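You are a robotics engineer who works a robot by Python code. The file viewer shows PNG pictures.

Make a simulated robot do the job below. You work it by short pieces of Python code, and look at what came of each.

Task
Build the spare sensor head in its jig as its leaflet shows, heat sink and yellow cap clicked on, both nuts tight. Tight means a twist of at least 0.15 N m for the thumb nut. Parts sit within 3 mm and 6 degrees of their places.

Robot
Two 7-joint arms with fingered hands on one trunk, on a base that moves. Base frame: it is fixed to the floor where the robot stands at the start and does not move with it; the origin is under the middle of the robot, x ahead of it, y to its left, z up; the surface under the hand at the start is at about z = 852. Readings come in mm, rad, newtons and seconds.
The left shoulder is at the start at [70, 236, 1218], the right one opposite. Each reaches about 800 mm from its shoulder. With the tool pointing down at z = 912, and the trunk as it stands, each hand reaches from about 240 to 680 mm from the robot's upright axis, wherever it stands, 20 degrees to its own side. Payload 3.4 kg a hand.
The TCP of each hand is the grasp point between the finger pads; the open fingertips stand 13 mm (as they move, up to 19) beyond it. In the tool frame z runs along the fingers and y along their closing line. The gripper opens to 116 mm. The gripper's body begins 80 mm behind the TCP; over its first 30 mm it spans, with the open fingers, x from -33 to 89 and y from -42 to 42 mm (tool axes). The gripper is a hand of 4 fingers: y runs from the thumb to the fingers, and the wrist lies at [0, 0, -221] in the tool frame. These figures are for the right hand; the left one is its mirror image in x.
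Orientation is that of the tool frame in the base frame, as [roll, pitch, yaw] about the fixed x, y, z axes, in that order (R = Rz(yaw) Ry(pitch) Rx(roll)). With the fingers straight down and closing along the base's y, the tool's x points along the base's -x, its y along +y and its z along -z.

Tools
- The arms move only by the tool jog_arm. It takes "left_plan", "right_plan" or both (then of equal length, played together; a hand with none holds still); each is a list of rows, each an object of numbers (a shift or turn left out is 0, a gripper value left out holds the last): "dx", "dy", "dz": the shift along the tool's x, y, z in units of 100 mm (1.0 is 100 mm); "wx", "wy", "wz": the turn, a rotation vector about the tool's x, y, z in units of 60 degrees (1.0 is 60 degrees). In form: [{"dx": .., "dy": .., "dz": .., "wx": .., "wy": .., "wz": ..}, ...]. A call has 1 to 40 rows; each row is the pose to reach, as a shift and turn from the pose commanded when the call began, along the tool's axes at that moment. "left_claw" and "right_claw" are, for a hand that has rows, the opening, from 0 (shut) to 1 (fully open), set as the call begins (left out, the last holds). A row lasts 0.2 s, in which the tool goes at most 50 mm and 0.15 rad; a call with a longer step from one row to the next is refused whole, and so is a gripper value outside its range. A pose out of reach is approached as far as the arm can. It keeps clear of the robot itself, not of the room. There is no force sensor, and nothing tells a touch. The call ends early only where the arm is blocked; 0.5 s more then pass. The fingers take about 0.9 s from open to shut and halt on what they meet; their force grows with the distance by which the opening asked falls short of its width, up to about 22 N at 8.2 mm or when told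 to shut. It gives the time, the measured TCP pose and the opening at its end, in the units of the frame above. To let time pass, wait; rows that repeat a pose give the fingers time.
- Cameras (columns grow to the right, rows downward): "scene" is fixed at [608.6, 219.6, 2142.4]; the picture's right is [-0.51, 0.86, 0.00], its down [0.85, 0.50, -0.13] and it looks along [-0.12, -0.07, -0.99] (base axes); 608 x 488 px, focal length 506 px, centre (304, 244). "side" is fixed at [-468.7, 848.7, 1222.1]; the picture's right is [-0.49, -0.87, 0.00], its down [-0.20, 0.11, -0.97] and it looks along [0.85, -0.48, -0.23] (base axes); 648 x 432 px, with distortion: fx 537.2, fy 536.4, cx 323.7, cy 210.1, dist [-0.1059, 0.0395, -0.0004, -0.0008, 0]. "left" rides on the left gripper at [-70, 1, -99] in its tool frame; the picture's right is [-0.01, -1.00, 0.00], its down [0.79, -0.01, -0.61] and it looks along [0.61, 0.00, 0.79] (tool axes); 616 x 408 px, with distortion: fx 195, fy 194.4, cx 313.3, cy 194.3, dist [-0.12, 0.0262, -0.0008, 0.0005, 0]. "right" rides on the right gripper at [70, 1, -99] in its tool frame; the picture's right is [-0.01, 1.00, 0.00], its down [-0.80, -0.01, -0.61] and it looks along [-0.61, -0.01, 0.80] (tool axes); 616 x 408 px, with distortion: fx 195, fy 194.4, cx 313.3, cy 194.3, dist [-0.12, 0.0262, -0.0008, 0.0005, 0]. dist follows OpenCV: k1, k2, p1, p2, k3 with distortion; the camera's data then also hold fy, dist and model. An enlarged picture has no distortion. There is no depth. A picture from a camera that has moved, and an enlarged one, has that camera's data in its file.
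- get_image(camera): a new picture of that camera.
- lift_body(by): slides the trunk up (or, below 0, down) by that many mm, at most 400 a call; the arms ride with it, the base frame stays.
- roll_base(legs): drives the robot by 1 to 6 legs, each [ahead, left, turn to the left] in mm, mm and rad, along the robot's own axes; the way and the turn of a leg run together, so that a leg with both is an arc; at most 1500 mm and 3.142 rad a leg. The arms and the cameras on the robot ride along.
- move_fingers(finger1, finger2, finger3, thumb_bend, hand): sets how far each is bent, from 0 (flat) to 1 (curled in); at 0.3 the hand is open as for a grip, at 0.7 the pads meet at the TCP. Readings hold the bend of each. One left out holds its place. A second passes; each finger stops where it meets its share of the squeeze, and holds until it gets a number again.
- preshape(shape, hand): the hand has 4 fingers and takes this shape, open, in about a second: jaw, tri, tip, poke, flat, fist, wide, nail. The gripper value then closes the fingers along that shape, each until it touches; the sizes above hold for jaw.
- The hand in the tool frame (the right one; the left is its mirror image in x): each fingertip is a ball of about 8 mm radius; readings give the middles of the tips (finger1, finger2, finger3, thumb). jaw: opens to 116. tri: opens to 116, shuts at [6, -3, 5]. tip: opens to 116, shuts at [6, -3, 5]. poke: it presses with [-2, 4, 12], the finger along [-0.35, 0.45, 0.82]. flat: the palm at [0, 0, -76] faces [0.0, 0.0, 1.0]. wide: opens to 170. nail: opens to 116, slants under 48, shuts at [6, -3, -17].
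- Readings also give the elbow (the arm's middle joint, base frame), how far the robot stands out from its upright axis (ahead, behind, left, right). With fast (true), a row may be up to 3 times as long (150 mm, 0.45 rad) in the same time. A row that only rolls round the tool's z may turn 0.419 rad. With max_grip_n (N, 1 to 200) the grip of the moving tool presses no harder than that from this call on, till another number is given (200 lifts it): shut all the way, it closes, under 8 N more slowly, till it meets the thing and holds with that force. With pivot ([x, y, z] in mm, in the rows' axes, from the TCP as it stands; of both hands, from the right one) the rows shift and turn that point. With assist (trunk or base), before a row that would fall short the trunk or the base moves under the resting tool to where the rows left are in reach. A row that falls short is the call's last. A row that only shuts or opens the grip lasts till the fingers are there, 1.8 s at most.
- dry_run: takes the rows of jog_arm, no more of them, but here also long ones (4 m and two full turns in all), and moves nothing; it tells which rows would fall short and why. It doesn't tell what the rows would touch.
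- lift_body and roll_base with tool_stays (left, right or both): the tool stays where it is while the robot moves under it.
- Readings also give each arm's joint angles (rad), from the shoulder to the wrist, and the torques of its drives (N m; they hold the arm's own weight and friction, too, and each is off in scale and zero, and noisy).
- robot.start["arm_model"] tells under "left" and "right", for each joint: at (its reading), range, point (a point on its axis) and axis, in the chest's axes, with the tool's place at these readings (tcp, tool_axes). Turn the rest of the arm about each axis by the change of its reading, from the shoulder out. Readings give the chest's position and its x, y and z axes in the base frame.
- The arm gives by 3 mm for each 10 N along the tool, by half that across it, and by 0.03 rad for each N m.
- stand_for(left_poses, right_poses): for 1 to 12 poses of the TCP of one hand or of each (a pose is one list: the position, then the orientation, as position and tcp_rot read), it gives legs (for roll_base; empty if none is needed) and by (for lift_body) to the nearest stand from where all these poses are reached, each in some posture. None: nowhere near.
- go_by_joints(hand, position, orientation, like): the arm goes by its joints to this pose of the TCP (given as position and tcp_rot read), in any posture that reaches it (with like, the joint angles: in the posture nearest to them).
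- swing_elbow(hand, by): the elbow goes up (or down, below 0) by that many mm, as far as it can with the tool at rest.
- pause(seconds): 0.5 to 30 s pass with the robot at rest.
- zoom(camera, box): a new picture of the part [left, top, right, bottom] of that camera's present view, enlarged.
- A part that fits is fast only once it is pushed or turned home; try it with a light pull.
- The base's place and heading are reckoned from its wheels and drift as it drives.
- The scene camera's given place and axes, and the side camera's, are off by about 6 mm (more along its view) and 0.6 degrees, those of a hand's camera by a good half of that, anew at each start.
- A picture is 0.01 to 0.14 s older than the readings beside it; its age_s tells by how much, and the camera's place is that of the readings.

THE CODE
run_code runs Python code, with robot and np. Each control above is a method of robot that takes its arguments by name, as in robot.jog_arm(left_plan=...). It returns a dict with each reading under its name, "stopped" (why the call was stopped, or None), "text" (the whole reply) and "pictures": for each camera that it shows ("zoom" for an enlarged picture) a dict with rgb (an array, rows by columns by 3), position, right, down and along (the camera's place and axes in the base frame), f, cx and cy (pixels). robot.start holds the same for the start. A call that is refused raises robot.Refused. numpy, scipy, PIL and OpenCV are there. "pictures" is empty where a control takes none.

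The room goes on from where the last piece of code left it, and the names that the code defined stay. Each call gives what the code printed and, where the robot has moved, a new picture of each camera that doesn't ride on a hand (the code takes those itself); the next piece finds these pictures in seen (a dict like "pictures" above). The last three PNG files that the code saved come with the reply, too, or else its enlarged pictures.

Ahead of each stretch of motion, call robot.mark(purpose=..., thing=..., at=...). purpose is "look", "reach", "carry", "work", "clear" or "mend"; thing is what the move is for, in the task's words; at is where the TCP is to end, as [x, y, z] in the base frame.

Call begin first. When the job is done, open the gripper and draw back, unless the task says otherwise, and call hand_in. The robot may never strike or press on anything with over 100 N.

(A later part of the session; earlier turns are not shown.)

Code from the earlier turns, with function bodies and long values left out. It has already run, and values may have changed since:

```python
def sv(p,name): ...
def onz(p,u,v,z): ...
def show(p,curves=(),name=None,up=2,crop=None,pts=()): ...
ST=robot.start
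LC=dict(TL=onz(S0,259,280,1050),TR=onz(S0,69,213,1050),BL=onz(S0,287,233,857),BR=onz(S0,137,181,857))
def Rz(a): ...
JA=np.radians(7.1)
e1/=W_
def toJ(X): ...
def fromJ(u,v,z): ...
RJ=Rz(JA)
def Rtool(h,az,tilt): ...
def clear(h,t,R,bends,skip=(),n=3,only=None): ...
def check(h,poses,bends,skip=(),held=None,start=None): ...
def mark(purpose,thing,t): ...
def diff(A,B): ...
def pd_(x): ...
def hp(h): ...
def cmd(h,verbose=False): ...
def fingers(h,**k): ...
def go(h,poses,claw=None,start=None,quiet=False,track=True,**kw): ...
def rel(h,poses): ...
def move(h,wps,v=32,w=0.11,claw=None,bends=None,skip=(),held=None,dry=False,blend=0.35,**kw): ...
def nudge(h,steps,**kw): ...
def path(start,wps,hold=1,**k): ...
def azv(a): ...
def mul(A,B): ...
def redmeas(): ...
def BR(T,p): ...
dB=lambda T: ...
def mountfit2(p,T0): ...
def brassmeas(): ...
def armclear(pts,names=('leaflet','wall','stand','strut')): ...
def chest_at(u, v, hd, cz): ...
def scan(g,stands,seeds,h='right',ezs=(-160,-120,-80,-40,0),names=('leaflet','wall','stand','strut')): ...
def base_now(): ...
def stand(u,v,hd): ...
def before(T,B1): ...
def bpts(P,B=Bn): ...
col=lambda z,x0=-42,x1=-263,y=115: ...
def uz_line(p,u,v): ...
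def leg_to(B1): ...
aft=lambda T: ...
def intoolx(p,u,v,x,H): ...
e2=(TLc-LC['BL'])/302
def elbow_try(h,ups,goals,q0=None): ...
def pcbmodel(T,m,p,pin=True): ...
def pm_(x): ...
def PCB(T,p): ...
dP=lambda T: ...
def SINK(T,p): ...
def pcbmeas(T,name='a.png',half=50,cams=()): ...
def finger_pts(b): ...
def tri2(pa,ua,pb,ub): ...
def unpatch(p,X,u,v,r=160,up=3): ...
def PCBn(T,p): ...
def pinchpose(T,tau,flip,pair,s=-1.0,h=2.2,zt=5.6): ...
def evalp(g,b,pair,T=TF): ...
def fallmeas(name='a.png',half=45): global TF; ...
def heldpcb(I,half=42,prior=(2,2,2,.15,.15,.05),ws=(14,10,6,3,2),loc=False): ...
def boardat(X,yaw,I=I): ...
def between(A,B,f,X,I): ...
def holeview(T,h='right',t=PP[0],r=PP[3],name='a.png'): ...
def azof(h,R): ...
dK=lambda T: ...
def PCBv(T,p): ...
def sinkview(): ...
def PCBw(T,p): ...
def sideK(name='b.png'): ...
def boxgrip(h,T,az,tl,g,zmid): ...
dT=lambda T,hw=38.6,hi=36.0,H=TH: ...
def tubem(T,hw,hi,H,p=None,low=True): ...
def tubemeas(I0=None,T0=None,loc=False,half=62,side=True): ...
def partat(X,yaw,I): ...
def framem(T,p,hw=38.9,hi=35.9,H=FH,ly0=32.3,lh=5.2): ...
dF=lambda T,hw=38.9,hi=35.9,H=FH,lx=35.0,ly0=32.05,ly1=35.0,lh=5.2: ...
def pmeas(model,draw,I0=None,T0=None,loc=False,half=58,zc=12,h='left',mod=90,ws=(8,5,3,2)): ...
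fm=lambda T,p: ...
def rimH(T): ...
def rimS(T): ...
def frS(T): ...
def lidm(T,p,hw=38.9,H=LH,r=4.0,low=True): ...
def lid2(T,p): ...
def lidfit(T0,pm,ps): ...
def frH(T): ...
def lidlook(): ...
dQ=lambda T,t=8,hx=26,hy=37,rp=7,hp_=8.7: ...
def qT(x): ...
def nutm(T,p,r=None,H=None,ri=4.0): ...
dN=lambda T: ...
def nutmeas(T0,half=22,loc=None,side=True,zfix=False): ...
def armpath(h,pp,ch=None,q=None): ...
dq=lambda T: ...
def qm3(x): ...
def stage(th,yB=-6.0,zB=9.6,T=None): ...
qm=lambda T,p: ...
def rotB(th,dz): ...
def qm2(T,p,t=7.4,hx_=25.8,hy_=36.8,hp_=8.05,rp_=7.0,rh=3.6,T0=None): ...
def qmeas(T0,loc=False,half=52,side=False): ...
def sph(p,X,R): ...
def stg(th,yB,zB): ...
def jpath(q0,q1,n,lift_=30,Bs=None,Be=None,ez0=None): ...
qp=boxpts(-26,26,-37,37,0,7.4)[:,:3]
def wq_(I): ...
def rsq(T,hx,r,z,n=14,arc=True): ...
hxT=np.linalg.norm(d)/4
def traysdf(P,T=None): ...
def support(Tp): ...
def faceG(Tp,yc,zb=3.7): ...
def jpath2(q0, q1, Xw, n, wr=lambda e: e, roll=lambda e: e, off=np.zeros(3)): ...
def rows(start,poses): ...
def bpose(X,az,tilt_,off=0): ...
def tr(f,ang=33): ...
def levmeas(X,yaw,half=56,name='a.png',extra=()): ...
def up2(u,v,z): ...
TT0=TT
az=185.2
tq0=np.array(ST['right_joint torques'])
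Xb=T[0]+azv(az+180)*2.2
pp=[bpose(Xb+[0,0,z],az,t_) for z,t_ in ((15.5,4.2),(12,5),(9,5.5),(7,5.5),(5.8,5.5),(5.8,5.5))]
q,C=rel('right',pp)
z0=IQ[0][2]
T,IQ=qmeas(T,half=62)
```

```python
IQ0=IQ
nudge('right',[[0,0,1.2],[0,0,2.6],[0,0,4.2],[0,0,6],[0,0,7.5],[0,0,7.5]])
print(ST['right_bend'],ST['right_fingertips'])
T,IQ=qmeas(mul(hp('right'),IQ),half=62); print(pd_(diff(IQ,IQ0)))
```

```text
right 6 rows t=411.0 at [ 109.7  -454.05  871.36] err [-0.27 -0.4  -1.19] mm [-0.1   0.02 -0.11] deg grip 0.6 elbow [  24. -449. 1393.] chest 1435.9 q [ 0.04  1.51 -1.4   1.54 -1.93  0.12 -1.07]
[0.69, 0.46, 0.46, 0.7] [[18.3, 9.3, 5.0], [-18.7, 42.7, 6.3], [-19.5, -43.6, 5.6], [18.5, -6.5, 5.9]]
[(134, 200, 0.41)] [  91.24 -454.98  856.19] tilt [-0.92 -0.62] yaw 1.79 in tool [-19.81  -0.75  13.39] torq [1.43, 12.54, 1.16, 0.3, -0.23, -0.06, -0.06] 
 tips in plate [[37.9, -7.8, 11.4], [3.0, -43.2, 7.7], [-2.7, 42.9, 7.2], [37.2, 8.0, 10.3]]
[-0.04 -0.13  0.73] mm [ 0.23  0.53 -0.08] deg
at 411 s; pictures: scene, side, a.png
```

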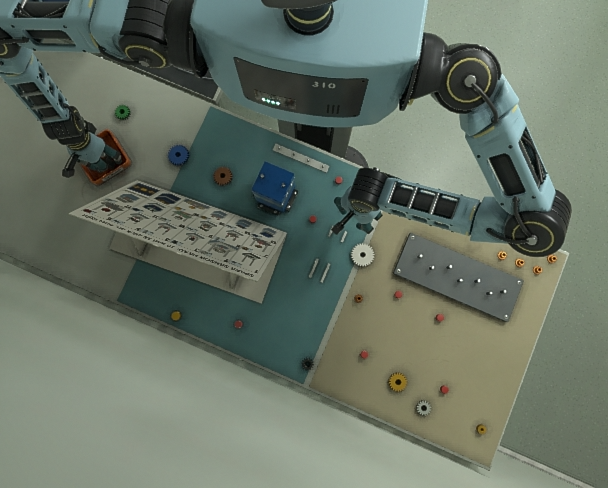

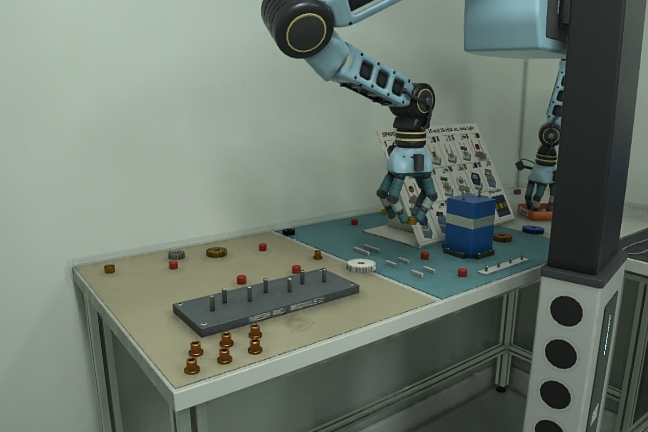

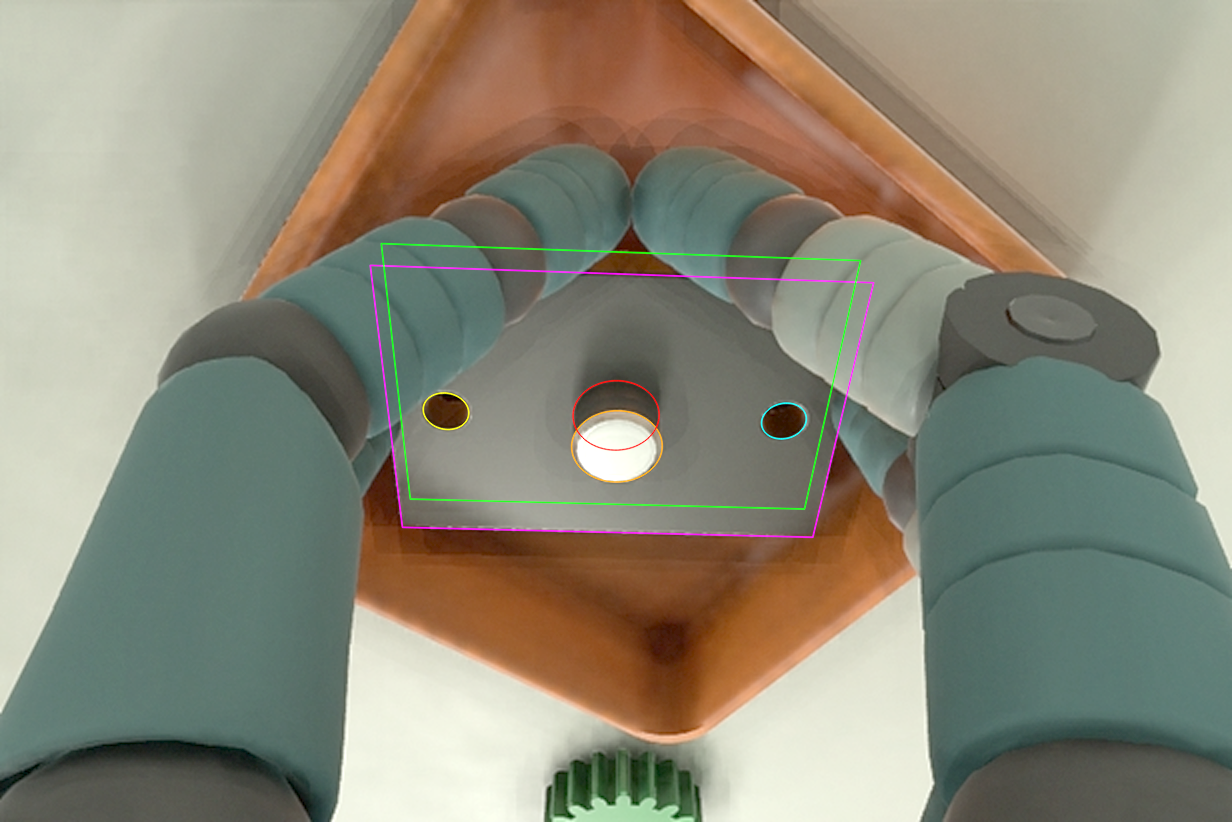

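```python
TT=(TT0[0]+TT0[1]@[-1.2,-.3,0],TT0[1]); rim=rsq(TT,52.6,7.5,27.4,n=90)
Rp=Rz(JA+np.radians(1.8)); res=[]
for du in range(30,160,2):
    for dv in range(-520,-380,2):
        Tp=(fromJ(du,dv,877.9),Rp)
        if np.linalg.norm((Tp[0]-TT[0])[:2])<40: continue
        s=support(Tp)
        if s<7.5: continue
        for xc in (-3,0,3):
            tips=np.array([Tp[0]+Tp[1]@[xc+sx*19,sy*y,3.2] for sx in(1,-1) for sy in (1,-1) for y in (42.5,46,49)]); cl=traysdf(tips).min()-8
            res.append((round(min(s*.5,cl),1),du,dv,'long',xc,round(s,1),round(cl,1),round(np.linalg.norm((Tp[0]-T[0])[:2]))))
res.sort(reverse=True)
for r in res[:6]: print(r)
for r in [r for r in res if r[2]>-420][:4]: print(r)
```

```text
(np.float64(5.1), 110, -514, 'long', 3, np.float64(10.1), np.float64(5.5), 62)
(np.float64(5.1), 110, -514, 'long', 0, np.float64(10.1), np.float64(7.9), 62)
(np.float64(5.1), 110, -514, 'long', -3, np.float64(10.1), np.float64(10.4), 62)
(np.float64(5.1), 84, -398, 'long', 3, np.float64(10.2), np.float64(11.8), 57)
(np.float64(5.1), 84, -398, 'long', 0, np.float64(10.2), np.float64(9.3), 57)
(np.float64(5.1), 84, -398, 'long', -3, np.float64(10.2), np.float64(6.9), 57)
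(np.float64(5.1), 84, -398, 'long', 3, np.float64(10.2), np.float64(11.8), 57)
(np.float64(5.1), 84, -398, 'long', 0, np.float64(10.2), np.float64(9.3), 57)
(np.float64(5.1), 84, -398, 'long', -3, np.float64(10.2), np.float64(6.9), 57)
(np.float64(4.9), 82, -398, 'long', 3, np.float64(9.9), np.float64(10.1), 58)
at 411 s; pictures: none, as the robot has not moved
```

```python
IQ1=IQ; D=np.array([-6,56.8])
steps=[[*(D*f),z] for z,f in ((3,0),(9,0),(16,0),(22,0),(26,.02),(27.5,.12),(27.5,.31),(27.5,.53),(27.5,.74),(26.5,.9),(24,1),(21.6,1),(20,1),(20,1))]
C=cmd('right'); print(robot.dry_run(right_plan=rows(C,[(C[0]+RJ@s,C[1]) for s in steps]))['text'].split('\n')[0])
tq1=np.array(ST['right_joint torques'])
nudge('right',steps)
print(ST['right_bend'],ST['right_fingertips'])
T,IQ=qmeas(mul(hp('right'),IQ),half=62,side=True); print(pd_(diff(IQ,IQ1)))
```

```text
every row is in reach
right 14 rows t=414.1 at [ 103.97 -395.49  893.58] err [-0.13  1.52  1.46] mm [-0.04  0.08 -0.11] deg grip 0.6 elbow [  24. -451. 1409.] chest 1435.9 q [ 0.11  1.58 -1.45  1.8  -2.59  0.28 -0.39]
[0.69, 0.46, 0.46, 0.7] [[18.3, 9.3, 5.0], [-18.7, 42.7, 6.3], [-19.5, -43.6, 5.6], [18.5, -6.5, 5.9]]
[(129, 200, 0.44)] [  85.33 -396.51  878.4 ] tilt [-0.29  0.02] yaw 1.90 in tool [-19.97  -0.66  13.4 ] torq [1.45, 10.4, 1.09, 0.9, -0.15, 0.05, -0.09] 
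 tips in plate [[37.9, -7.9, 11.7], [3.0, -43.3, 7.3], [-2.6, 42.9, 7.7], [37.3, 7.9, 10.8]]
[-0.16  0.08  0.02] mm [-0.61 -0.61 -0.2 ] deg
at 414 s; pictures: scene, side, a.png, b.png
```

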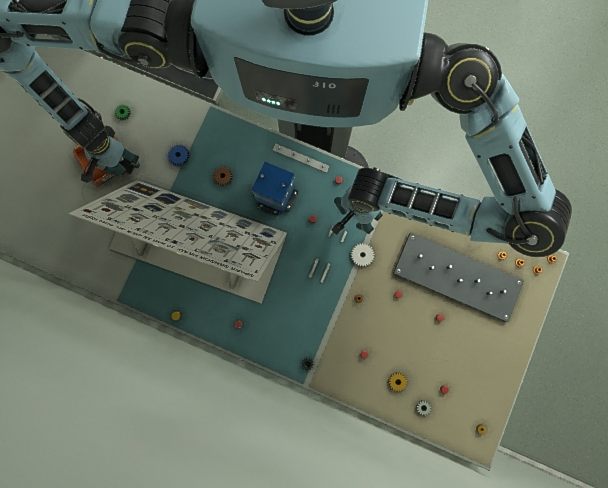

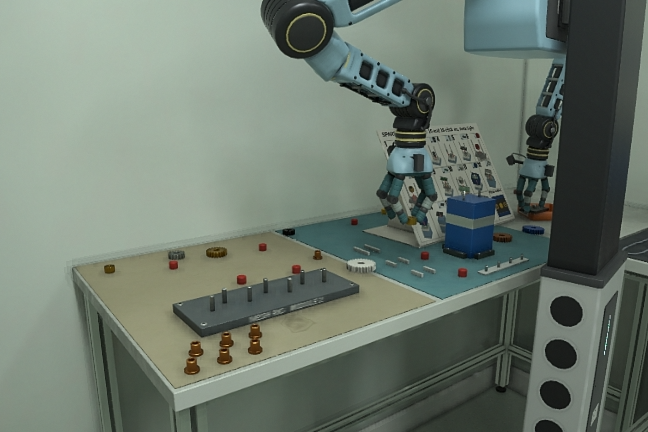

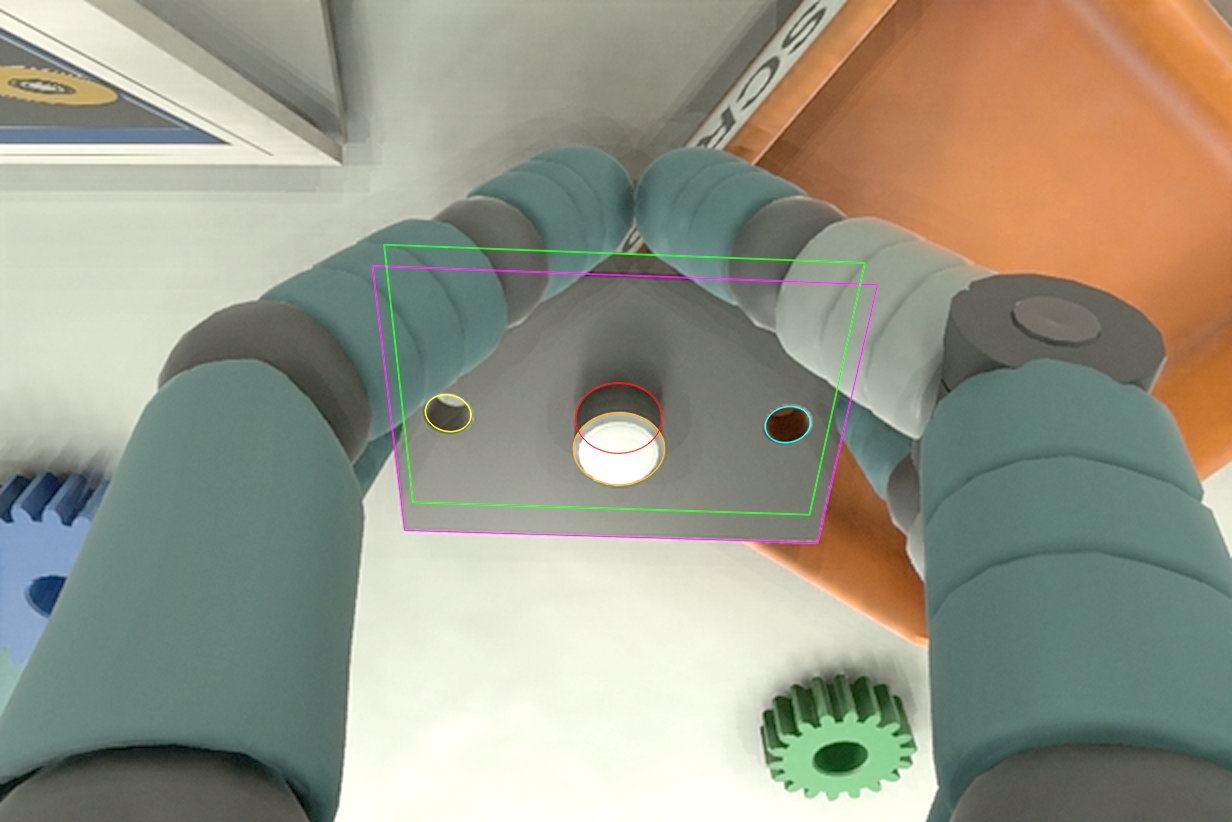

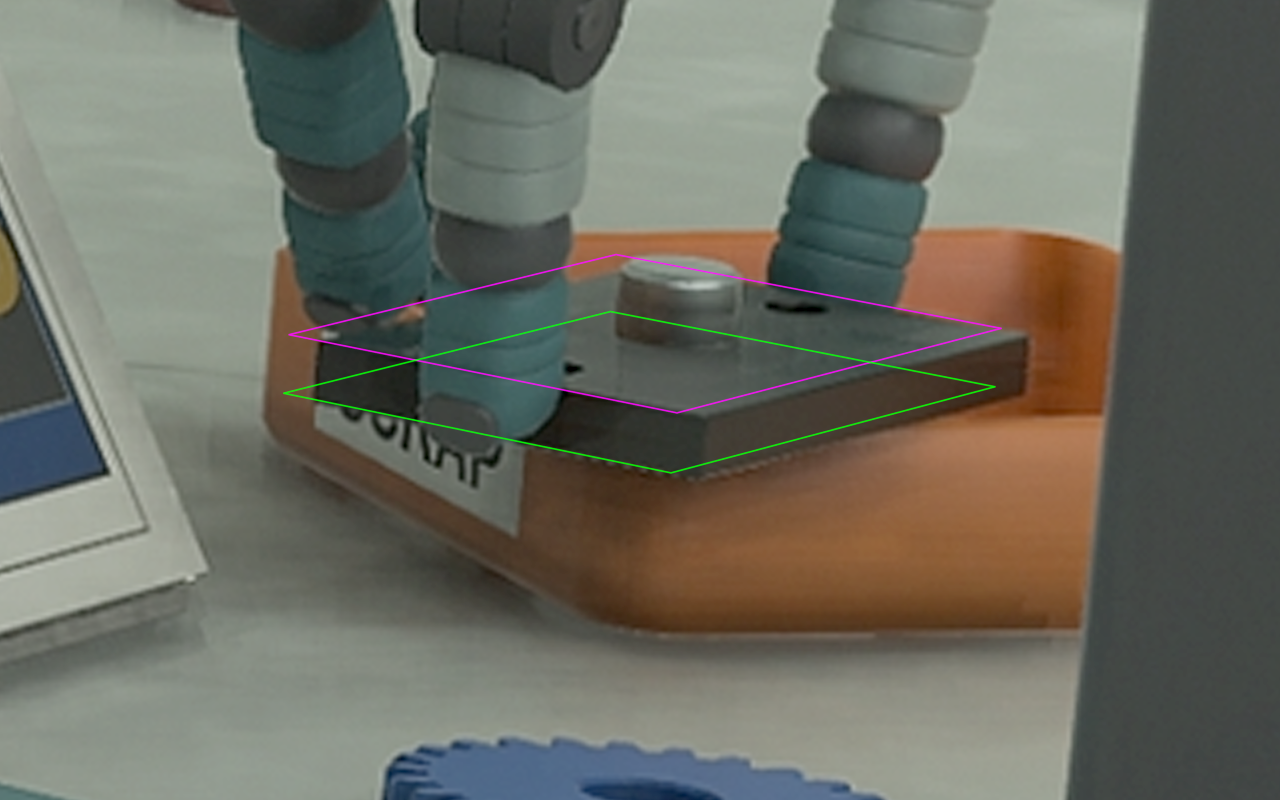

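```python
pm=qmeas.P; print('leaflet corner',toJ(onz(pm,342/2,162/2,853)),toJ(onz(pm,342/2,162/2,856)))
H=hp('right'); print(clear('right',*H,[.42]*4,skip=('table',),n=4))
TLr=(np.r_[T[0][:2],878.2],Rz(JA+np.radians(1.9)))
Gf=(TLr[0]+[0,0,3.1+5.2],Rtool('right',181.9,0))
pp=path(H,[(Gf[0]+[0,0,3.5],Gf[1]),Gf],v=6,w=0.05); print(check('right',pp,[.42]*4,skip=('table',),start=H)[:4])
cur=[np.array([LC['BL']+e1*s+e2*t for s,t in ((380,0),(420,0),(420,80))])]
im=show(pm,cur+[rsq(TT,hxT,9,27.4)]).astype(float); sv(np.clip((im/255)**0.7*275,0,255).astype(np.uint8),'a.png')
```

```text
leaflet corner [ 113.12 -346.19  853.  ] [ 114.2  -347.09  856.  ]
[(3.3, 'leaflet', [19.0, -49.0, 5.0]), (17.6, 'tray', [19.0, 49.0, 5.0]), (26.0, 'stand', [19.0, -49.0, 5.0]), (69.0, 'o13', [-19.0, -49.0, 5.0])]
[(3.6, 'leaflet', 0, [19.0, -49.0, 5.0]), (13.2, 'tray', 6, [-19.0, 49.0, 5.0]), (19.5, 'stand', 6, [19.0, -49.0, 5.0]), (56.8, 'o13', 6, [-19.0, -49.0, 5.0])]
at 414 s; pictures: a.png
```

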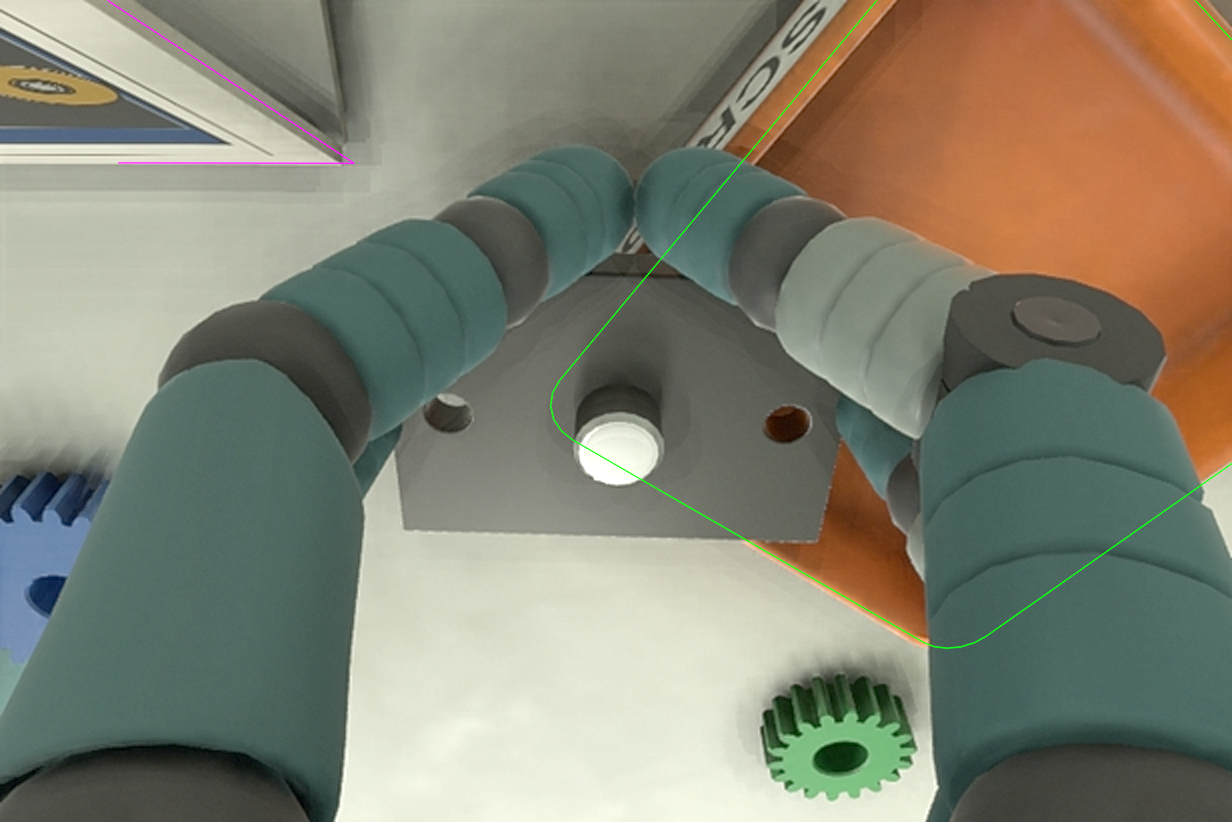

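```python
mark('mend','black top plate',Gf[0])
fingers('right',finger1=.42,thumb_bend=.425,finger2=.42,finger3=.42)
pp=path(hp('right'),[(Gf[0]+[0,0,3.5],Gf[1]),Gf],v=6,w=0.05); q,C=rel('right',pp); go('right',q,start=C)
T,IQ=qmeas(TLr,half=62,side=True)
```

```text
t 415.5 bend [0.46, 0.42, 0.42, 0.41] tips [[19.7, 42.7, 5.9], [-18.8, 48.7, 4.5], [-18.6, -49.5, 5.0], [19.3, -49.3, 5.4]] w 76.6
right 8 rows t=417.3 at [  85.57 -396.39  887.4 ] err [-0.59 -0.34  0.47] mm [ 0.11 -0.05  0.03] deg grip 82.0 elbow [  26. -452. 1402.] chest 1435.9 q [ 0.11  1.56 -1.45  1.77 -2.3   0.32 -0.61]
[(172, 200, 0.43)] [  84.7  -397.49  878.05] tilt [-0.27  0.27] yaw 2.02 in tool [-0.92  1.1   9.35] torq [1.33, 10.37, 1.21, 0.99, -0.18, 0.07, -0.05] 
 tips in plate [[19.6, -46.8, 4.3], [-17.9, -47.6, 4.5], [-17.6, 50.6, 4.8], [20.3, 50.3, 4.3]]
at 417 s; pictures: scene, side, a.png, b.png
```

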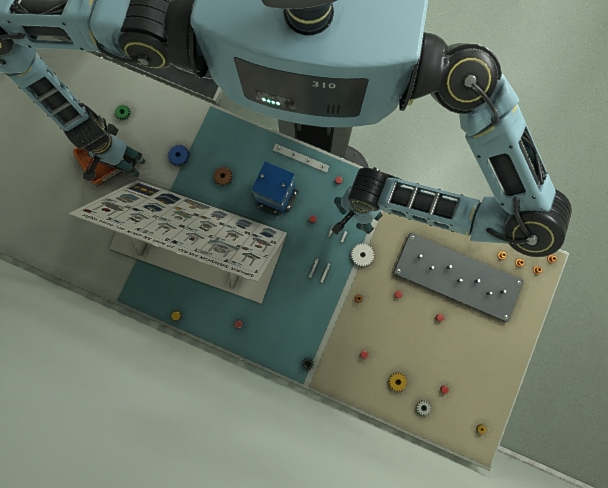

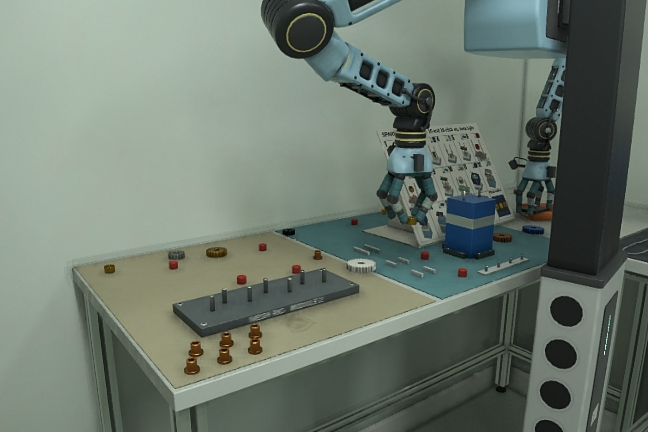

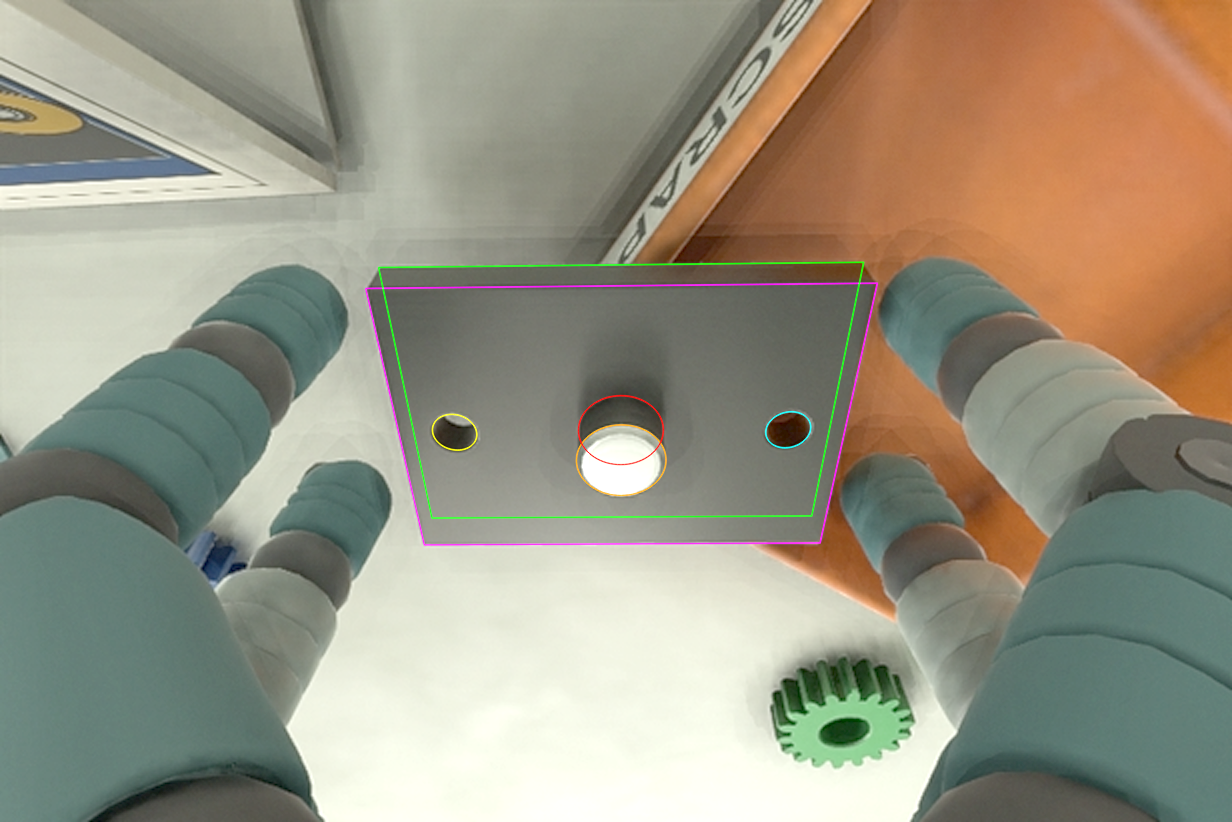

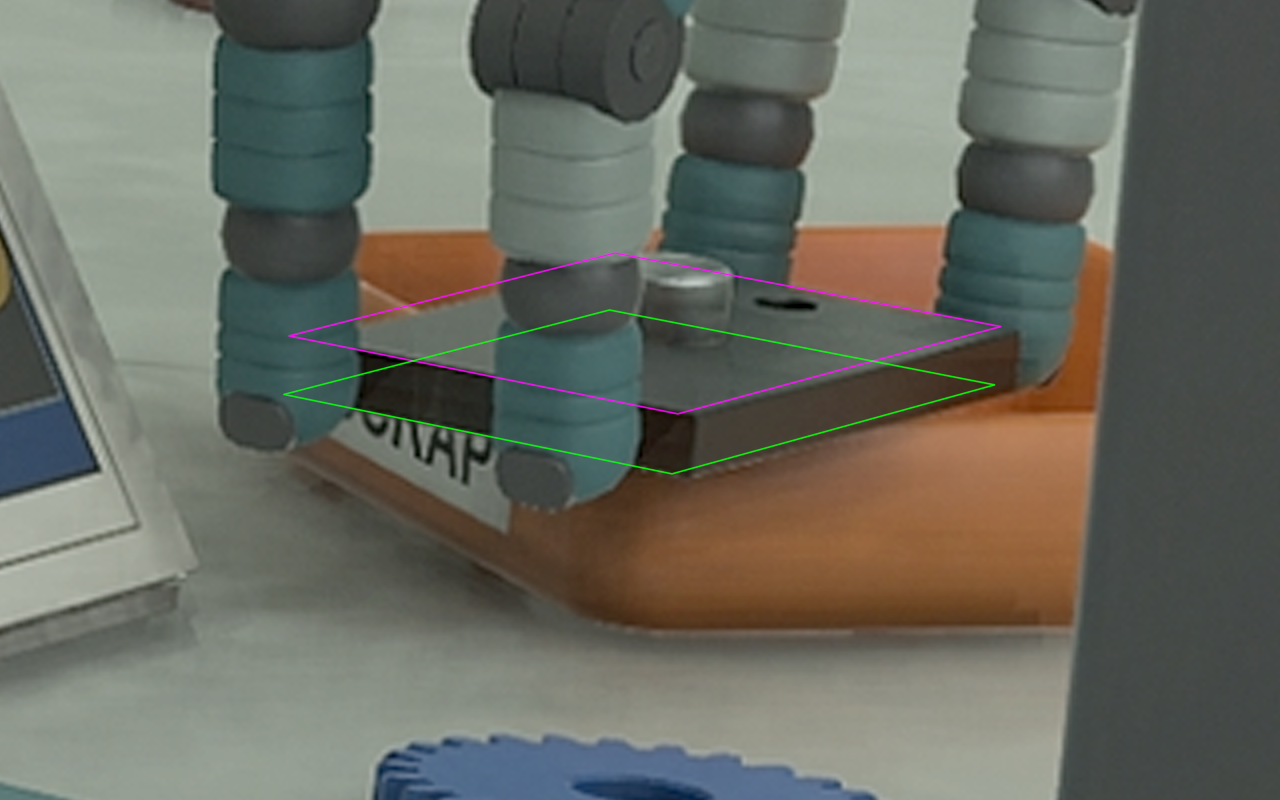

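```python
H=hp('right'); d=RJ.T@(H[1]@[IQ[0][0],IQ[0][1],1.5]); nudge('right',[d,d],quiet=True)
fingers('right',finger1=.55,thumb_bend=.55,finger2=.55,finger3=.55)
T,IQ=qmeas(T,half=62); IQ0=IQ
mark('carry','black top plate',partat(fromJ(-.7,.6,976.3),0,IQ)[0])
nudge('right',[[0,0,2],[0,0,5],[0,0,9],[0,0,12],[0,0,12]])
print(ST['right_bend'],ST['right_fingertips'])
T,IQ=qmeas(mul(hp('right'),IQ),half=62,side=True); print(pd_(diff(IQ,IQ0)))
```

```text
t 418.9 bend [0.42, 0.43, 0.49, 0.51] tips [[18.7, 47.8, 4.6], [-18.9, 47.5, 5.1], [-19.6, -38.6, 5.4], [19.6, -35.4, 5.1]] w 69.3
[(116, 200, 0.49)] [  85.31 -397.34  879.31] tilt [-1.63  0.28] yaw 1.51 in tool [ 1.23 -0.15  6.08] torq [1.5, 10.32, 1.07, 0.65, -0.09, -0.01, -0.13] 
 tips in plate [[17.8, -47.8, 0.7], [-19.8, -47.8, 1.2], [-21.1, 38.3, 1.5], [18.2, 35.4, 0.7]]
right 5 rows t=420.2 at [  84.97 -397.43  897.27] err [ 0.21  0.05 -0.26] mm [ 0.03 -0.08 -0.01] deg grip 69.3 elbow [  22. -450. 1416.] chest 1435.9 q [ 0.11  1.59 -1.44  1.81 -2.3   0.32 -0.61]
[0.43, 0.43, 0.49, 0.51] [[18.7, 47.8, 4.6], [-18.9, 47.5, 5.1], [-18.6, -37.8, 4.3], [19.6, -35.4, 5.1]]
[(106, 200, 0.4)] [  85.5  -396.78  890.15] tilt [-0.67 -0.09] yaw 1.12 in tool [ 0.53 -0.62  7.13] torq [1.51, 11.04, 1.23, 1.02, -0.19, -0.1, -0.03] 
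 tips in plate [[18.8, -48.2, 2.3], [-18.8, -48.4, 2.1], [-19.6, 36.9, 3.0], [18.6, 35.0, 1.9]]
[-0.71 -0.47  1.05] mm [ 0.35 -1.05  0.4 ] deg
at 420 s; pictures: scene, side, a.png, b.png
```

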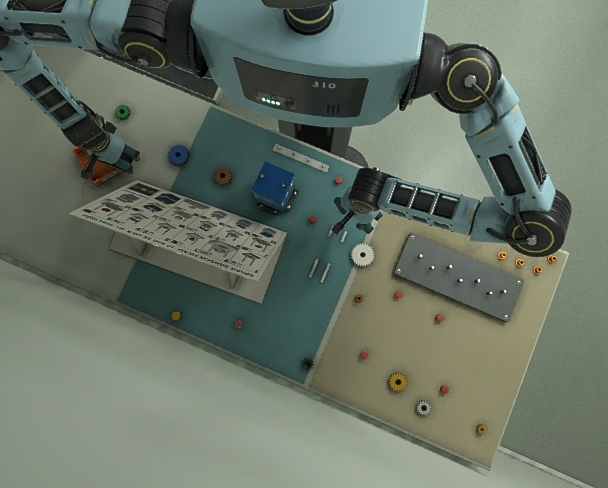

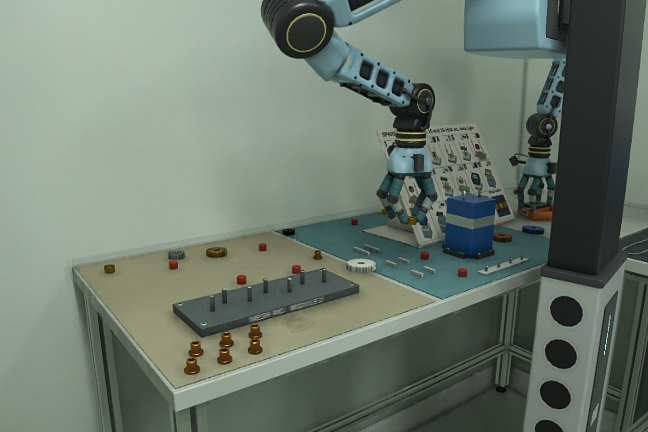

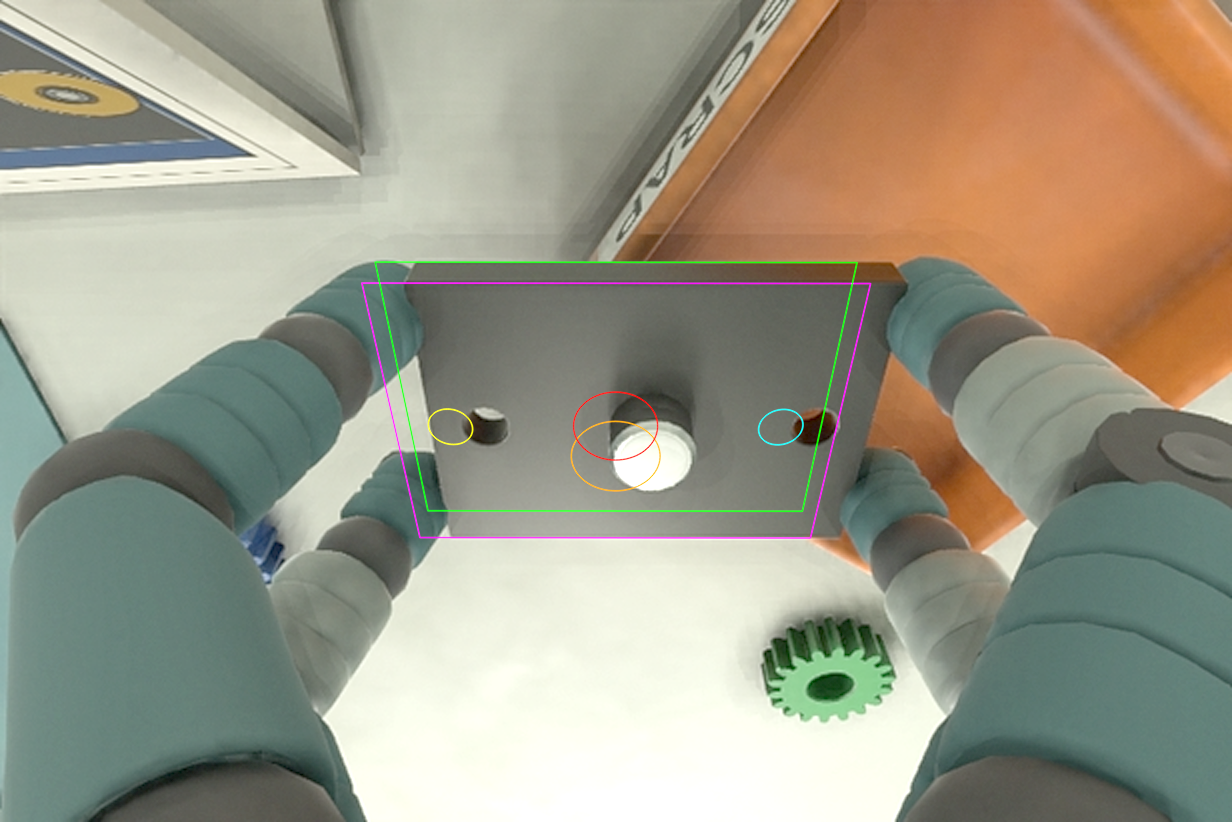

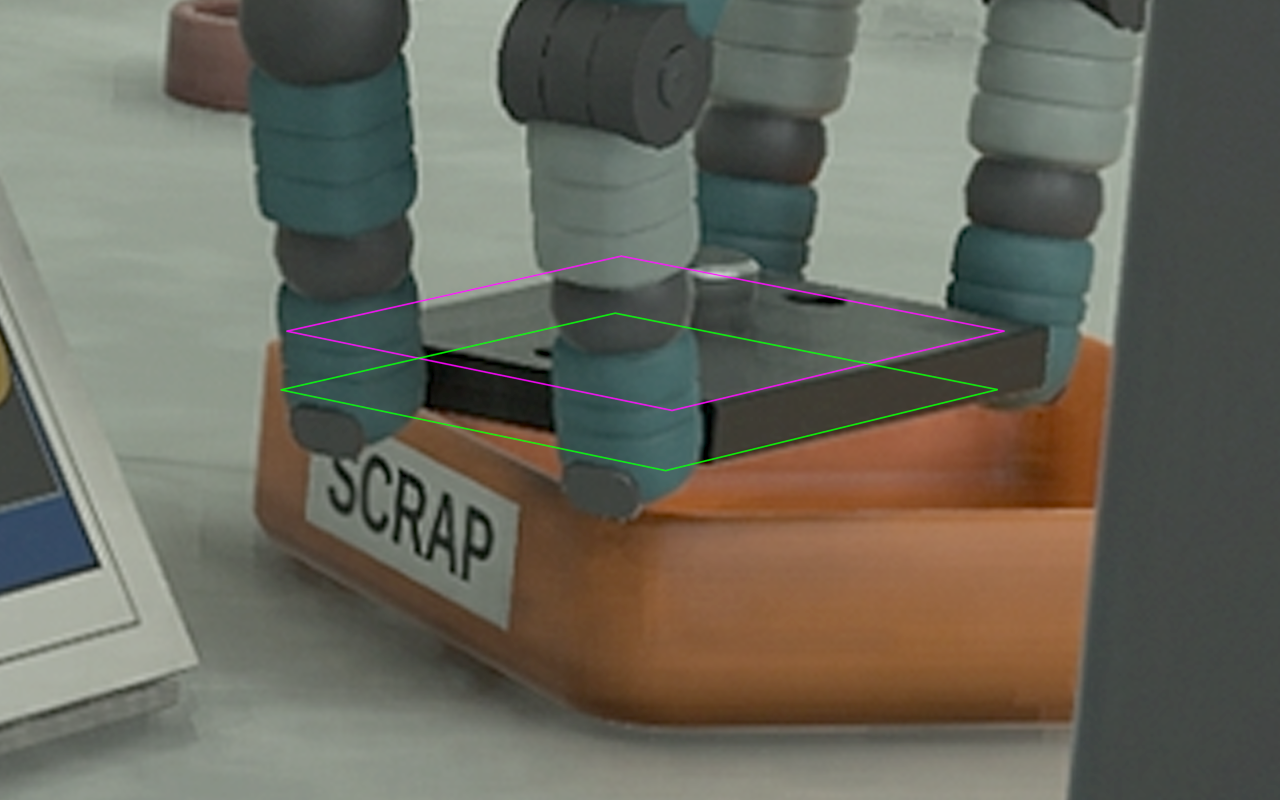

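```python
I0=(IQ[0]+[0,6,0],IQ[1])
T,IQ=qmeas(mul(hp('right'),I0),half=62); T,IQ=qmeas(T,half=62,side=True); IQ1=IQ
heldQ=IQ[0]+qp@IQ[1].T
wq=[partat(fromJ(76,-345,915),1,IQ),partat(fromJ(72,-250,945),0,IQ),partat(fromJ(55,-140,985),0,IQ),partat(fromJ(18,-65,1012),0,IQ),partat(fromJ(-.7,.6,1007),0,IQ)]
pp=move('right',wq,v=24,w=0.08,bends=[.43,.43,.49,.51],held=heldQ,dry=True); print(armpath('right',pp))
```

```text
[(168, 200, 0.42)] [  85.39 -402.55  889.83] tilt [-0.41 -0.29] yaw 0.74 in tool [0.23 5.15 7.43] torq [1.51, 11.04, 1.23, 1.02, -0.19, -0.1, -0.03] 
 tips in plate [[19.3, -42.3, 2.9], [-18.3, -42.7, 2.5], [-19.7, 42.6, 3.1], [18.6, 40.9, 2.1]]
[(179, 200, 0.4)] [  85.41 -402.58  889.82] tilt [-0.4  -0.36] yaw 0.92 in tool [0.25 5.18 7.44] torq [1.51, 11.04, 1.23, 1.02, -0.19, -0.1, -0.03] 
 tips in plate [[19.2, -42.3, 2.9], [-18.4, -42.6, 2.6], [-19.6, 42.7, 3.1], [18.7, 40.9, 2.1]]
clear [(6.1, 'rodR', 16, [-19.0, -39.0, 5.0]), (11.0, 'held:rodL', 21), (11.0, 'held:rodR', 21), (11.6, 'rodL', 19, [-19.0, -39.0, 5.0])]
23 every row is in reach [ 0.28  0.56 -1.44  2.32 -2.78  1.78  0.18] 0.0 elbow [  50. -292. 1199.]
((120, 'leaflet', 0), array([ 0.28,  0.56, -1.44,  2.32, -2.78,  1.78,  0.18]), array([  50., -292., 1199.]))
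at 420 s; pictures: scene, side, a.png, b.png
```

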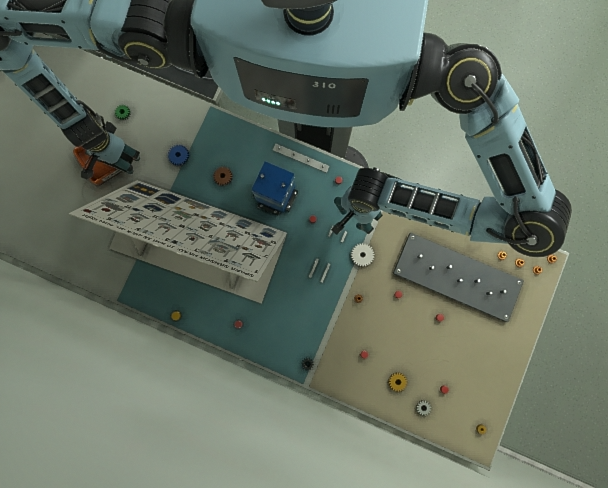

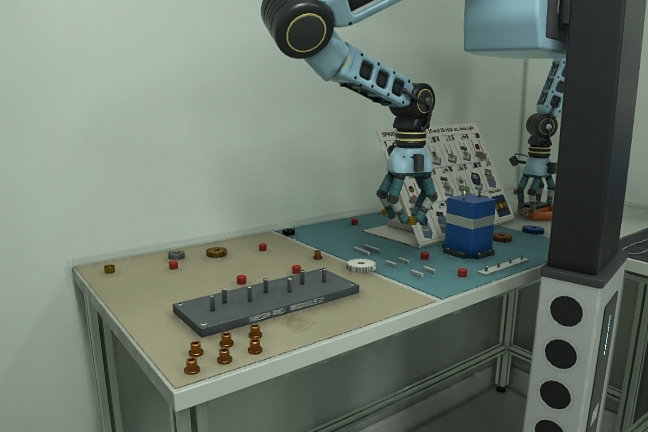

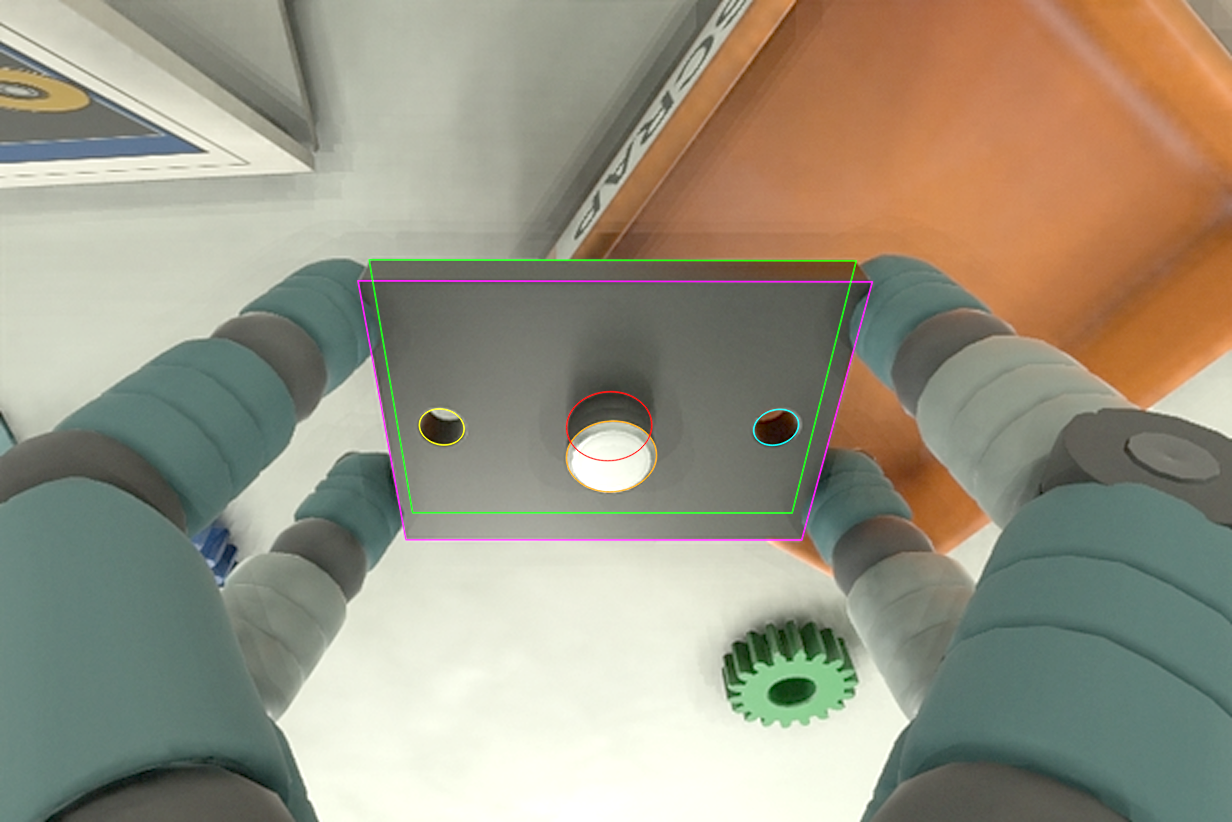

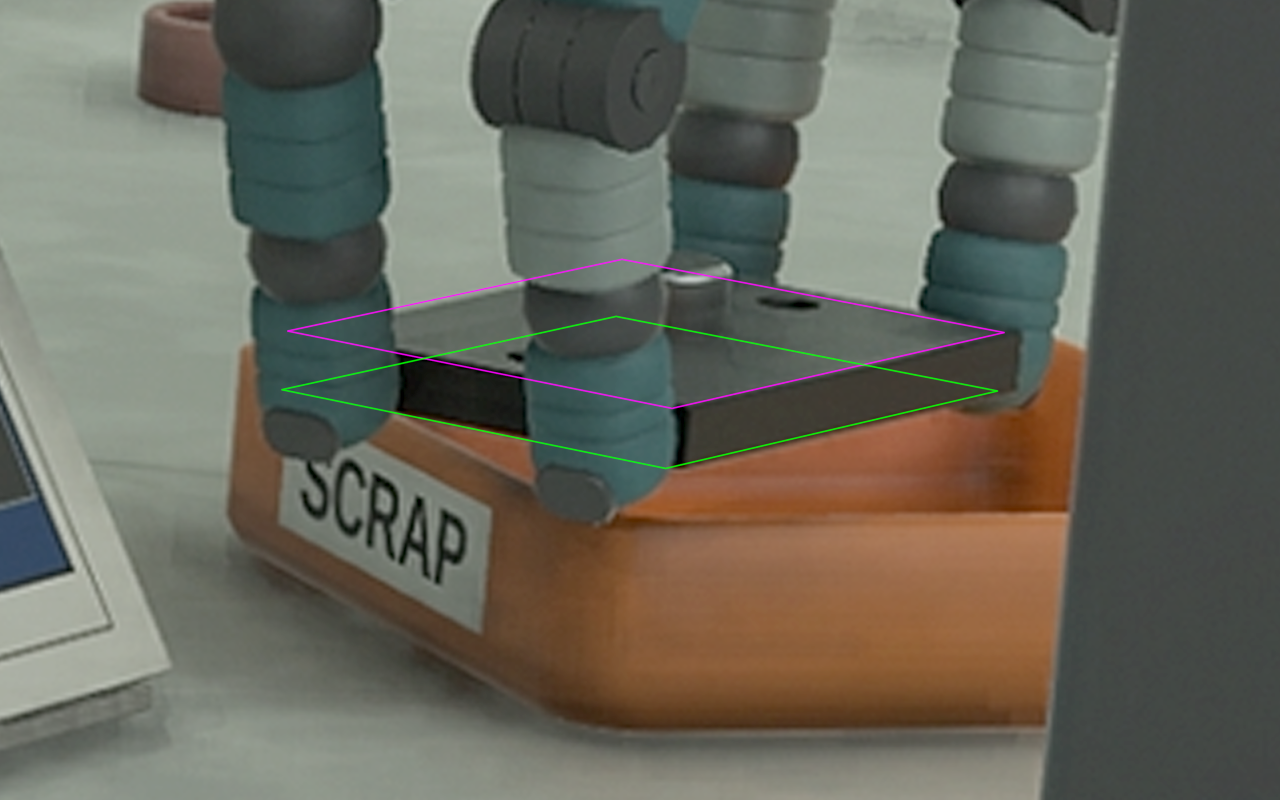

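```python
wq=[partat(fromJ(78,-345,912),1,IQ),partat(fromJ(80,-250,945),0,IQ),partat(fromJ(68,-140,990),0,IQ),partat(fromJ(34,-68,1014),0,IQ),partat(fromJ(-.7,.6,1006.5),0,IQ)]
pp=move('right',wq,v=24,w=0.08,bends=[.43,.43,.49,.51],held=heldQ,dry=True); print(armpath('right',pp))
q,C=rel('right',pp); assert robot.dry_run(right_plan=rows(C,q))['text'].startswith('every')
go('right',q,start=C)
print(ST['right_bend'],ST['right_fingertips'])
T,IQ=qmeas(mul(hp('right'),IQ),half=62,side=True); print(pd_(diff(IQ,IQ1)))
```

```text
clear [(9.1, 'rodL', 19, [-19.0, -39.0, 5.0]), (10.5, 'held:rodL', 21), (10.5, 'held:rodR', 21), (12.3, 'held:tray', 0)]
23 every row is in reach [ 0.29  0.57 -1.45  2.32 -2.78  1.78  0.19] 0.0 elbow [  52. -292. 1200.]
((119, 'leaflet', 1), array([ 0.29,  0.57, -1.45,  2.32, -2.78,  1.78,  0.19]), array([  52., -292., 1200.]))
right 23 rows t=425.8 at [  -0.61    6.39 1012.9 ] err [ 0.46  0.66 -1.18] mm [-0.16  0.2  -0.09] deg grip 69.3 elbow [  90. -284. 1217.] chest 1435.5 q [ 0.48  0.59 -1.61  2.33 -2.67  1.71  0.33]
[0.43, 0.43, 0.49, 0.51] [[18.7, 47.8, 4.6], [-18.9, 47.5, 5.1], [-18.6, -37.8, 4.3], [19.6, -35.4, 5.1]]
[(182, 200, 0.42)] [  -0.35    1.34 1005.2 ] tilt [ 0.82 -0.19] yaw -1.12 in tool [0.26 5.01 7.74] torq [4.22, 1.31, 2.03, 5.58, -0.18, -0.02, -0.09] 
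 tips in plate [[19.9, -42.1, 3.7], [-17.7, -43.1, 3.0], [-20.4, 42.2, 2.9], [17.9, 41.1, 2.3]]
[ 0.01 -0.18  0.29] mm [ 0.35 -0.56  1.03] deg
at 426 s; pictures: scene, side, a.png, b.png
```

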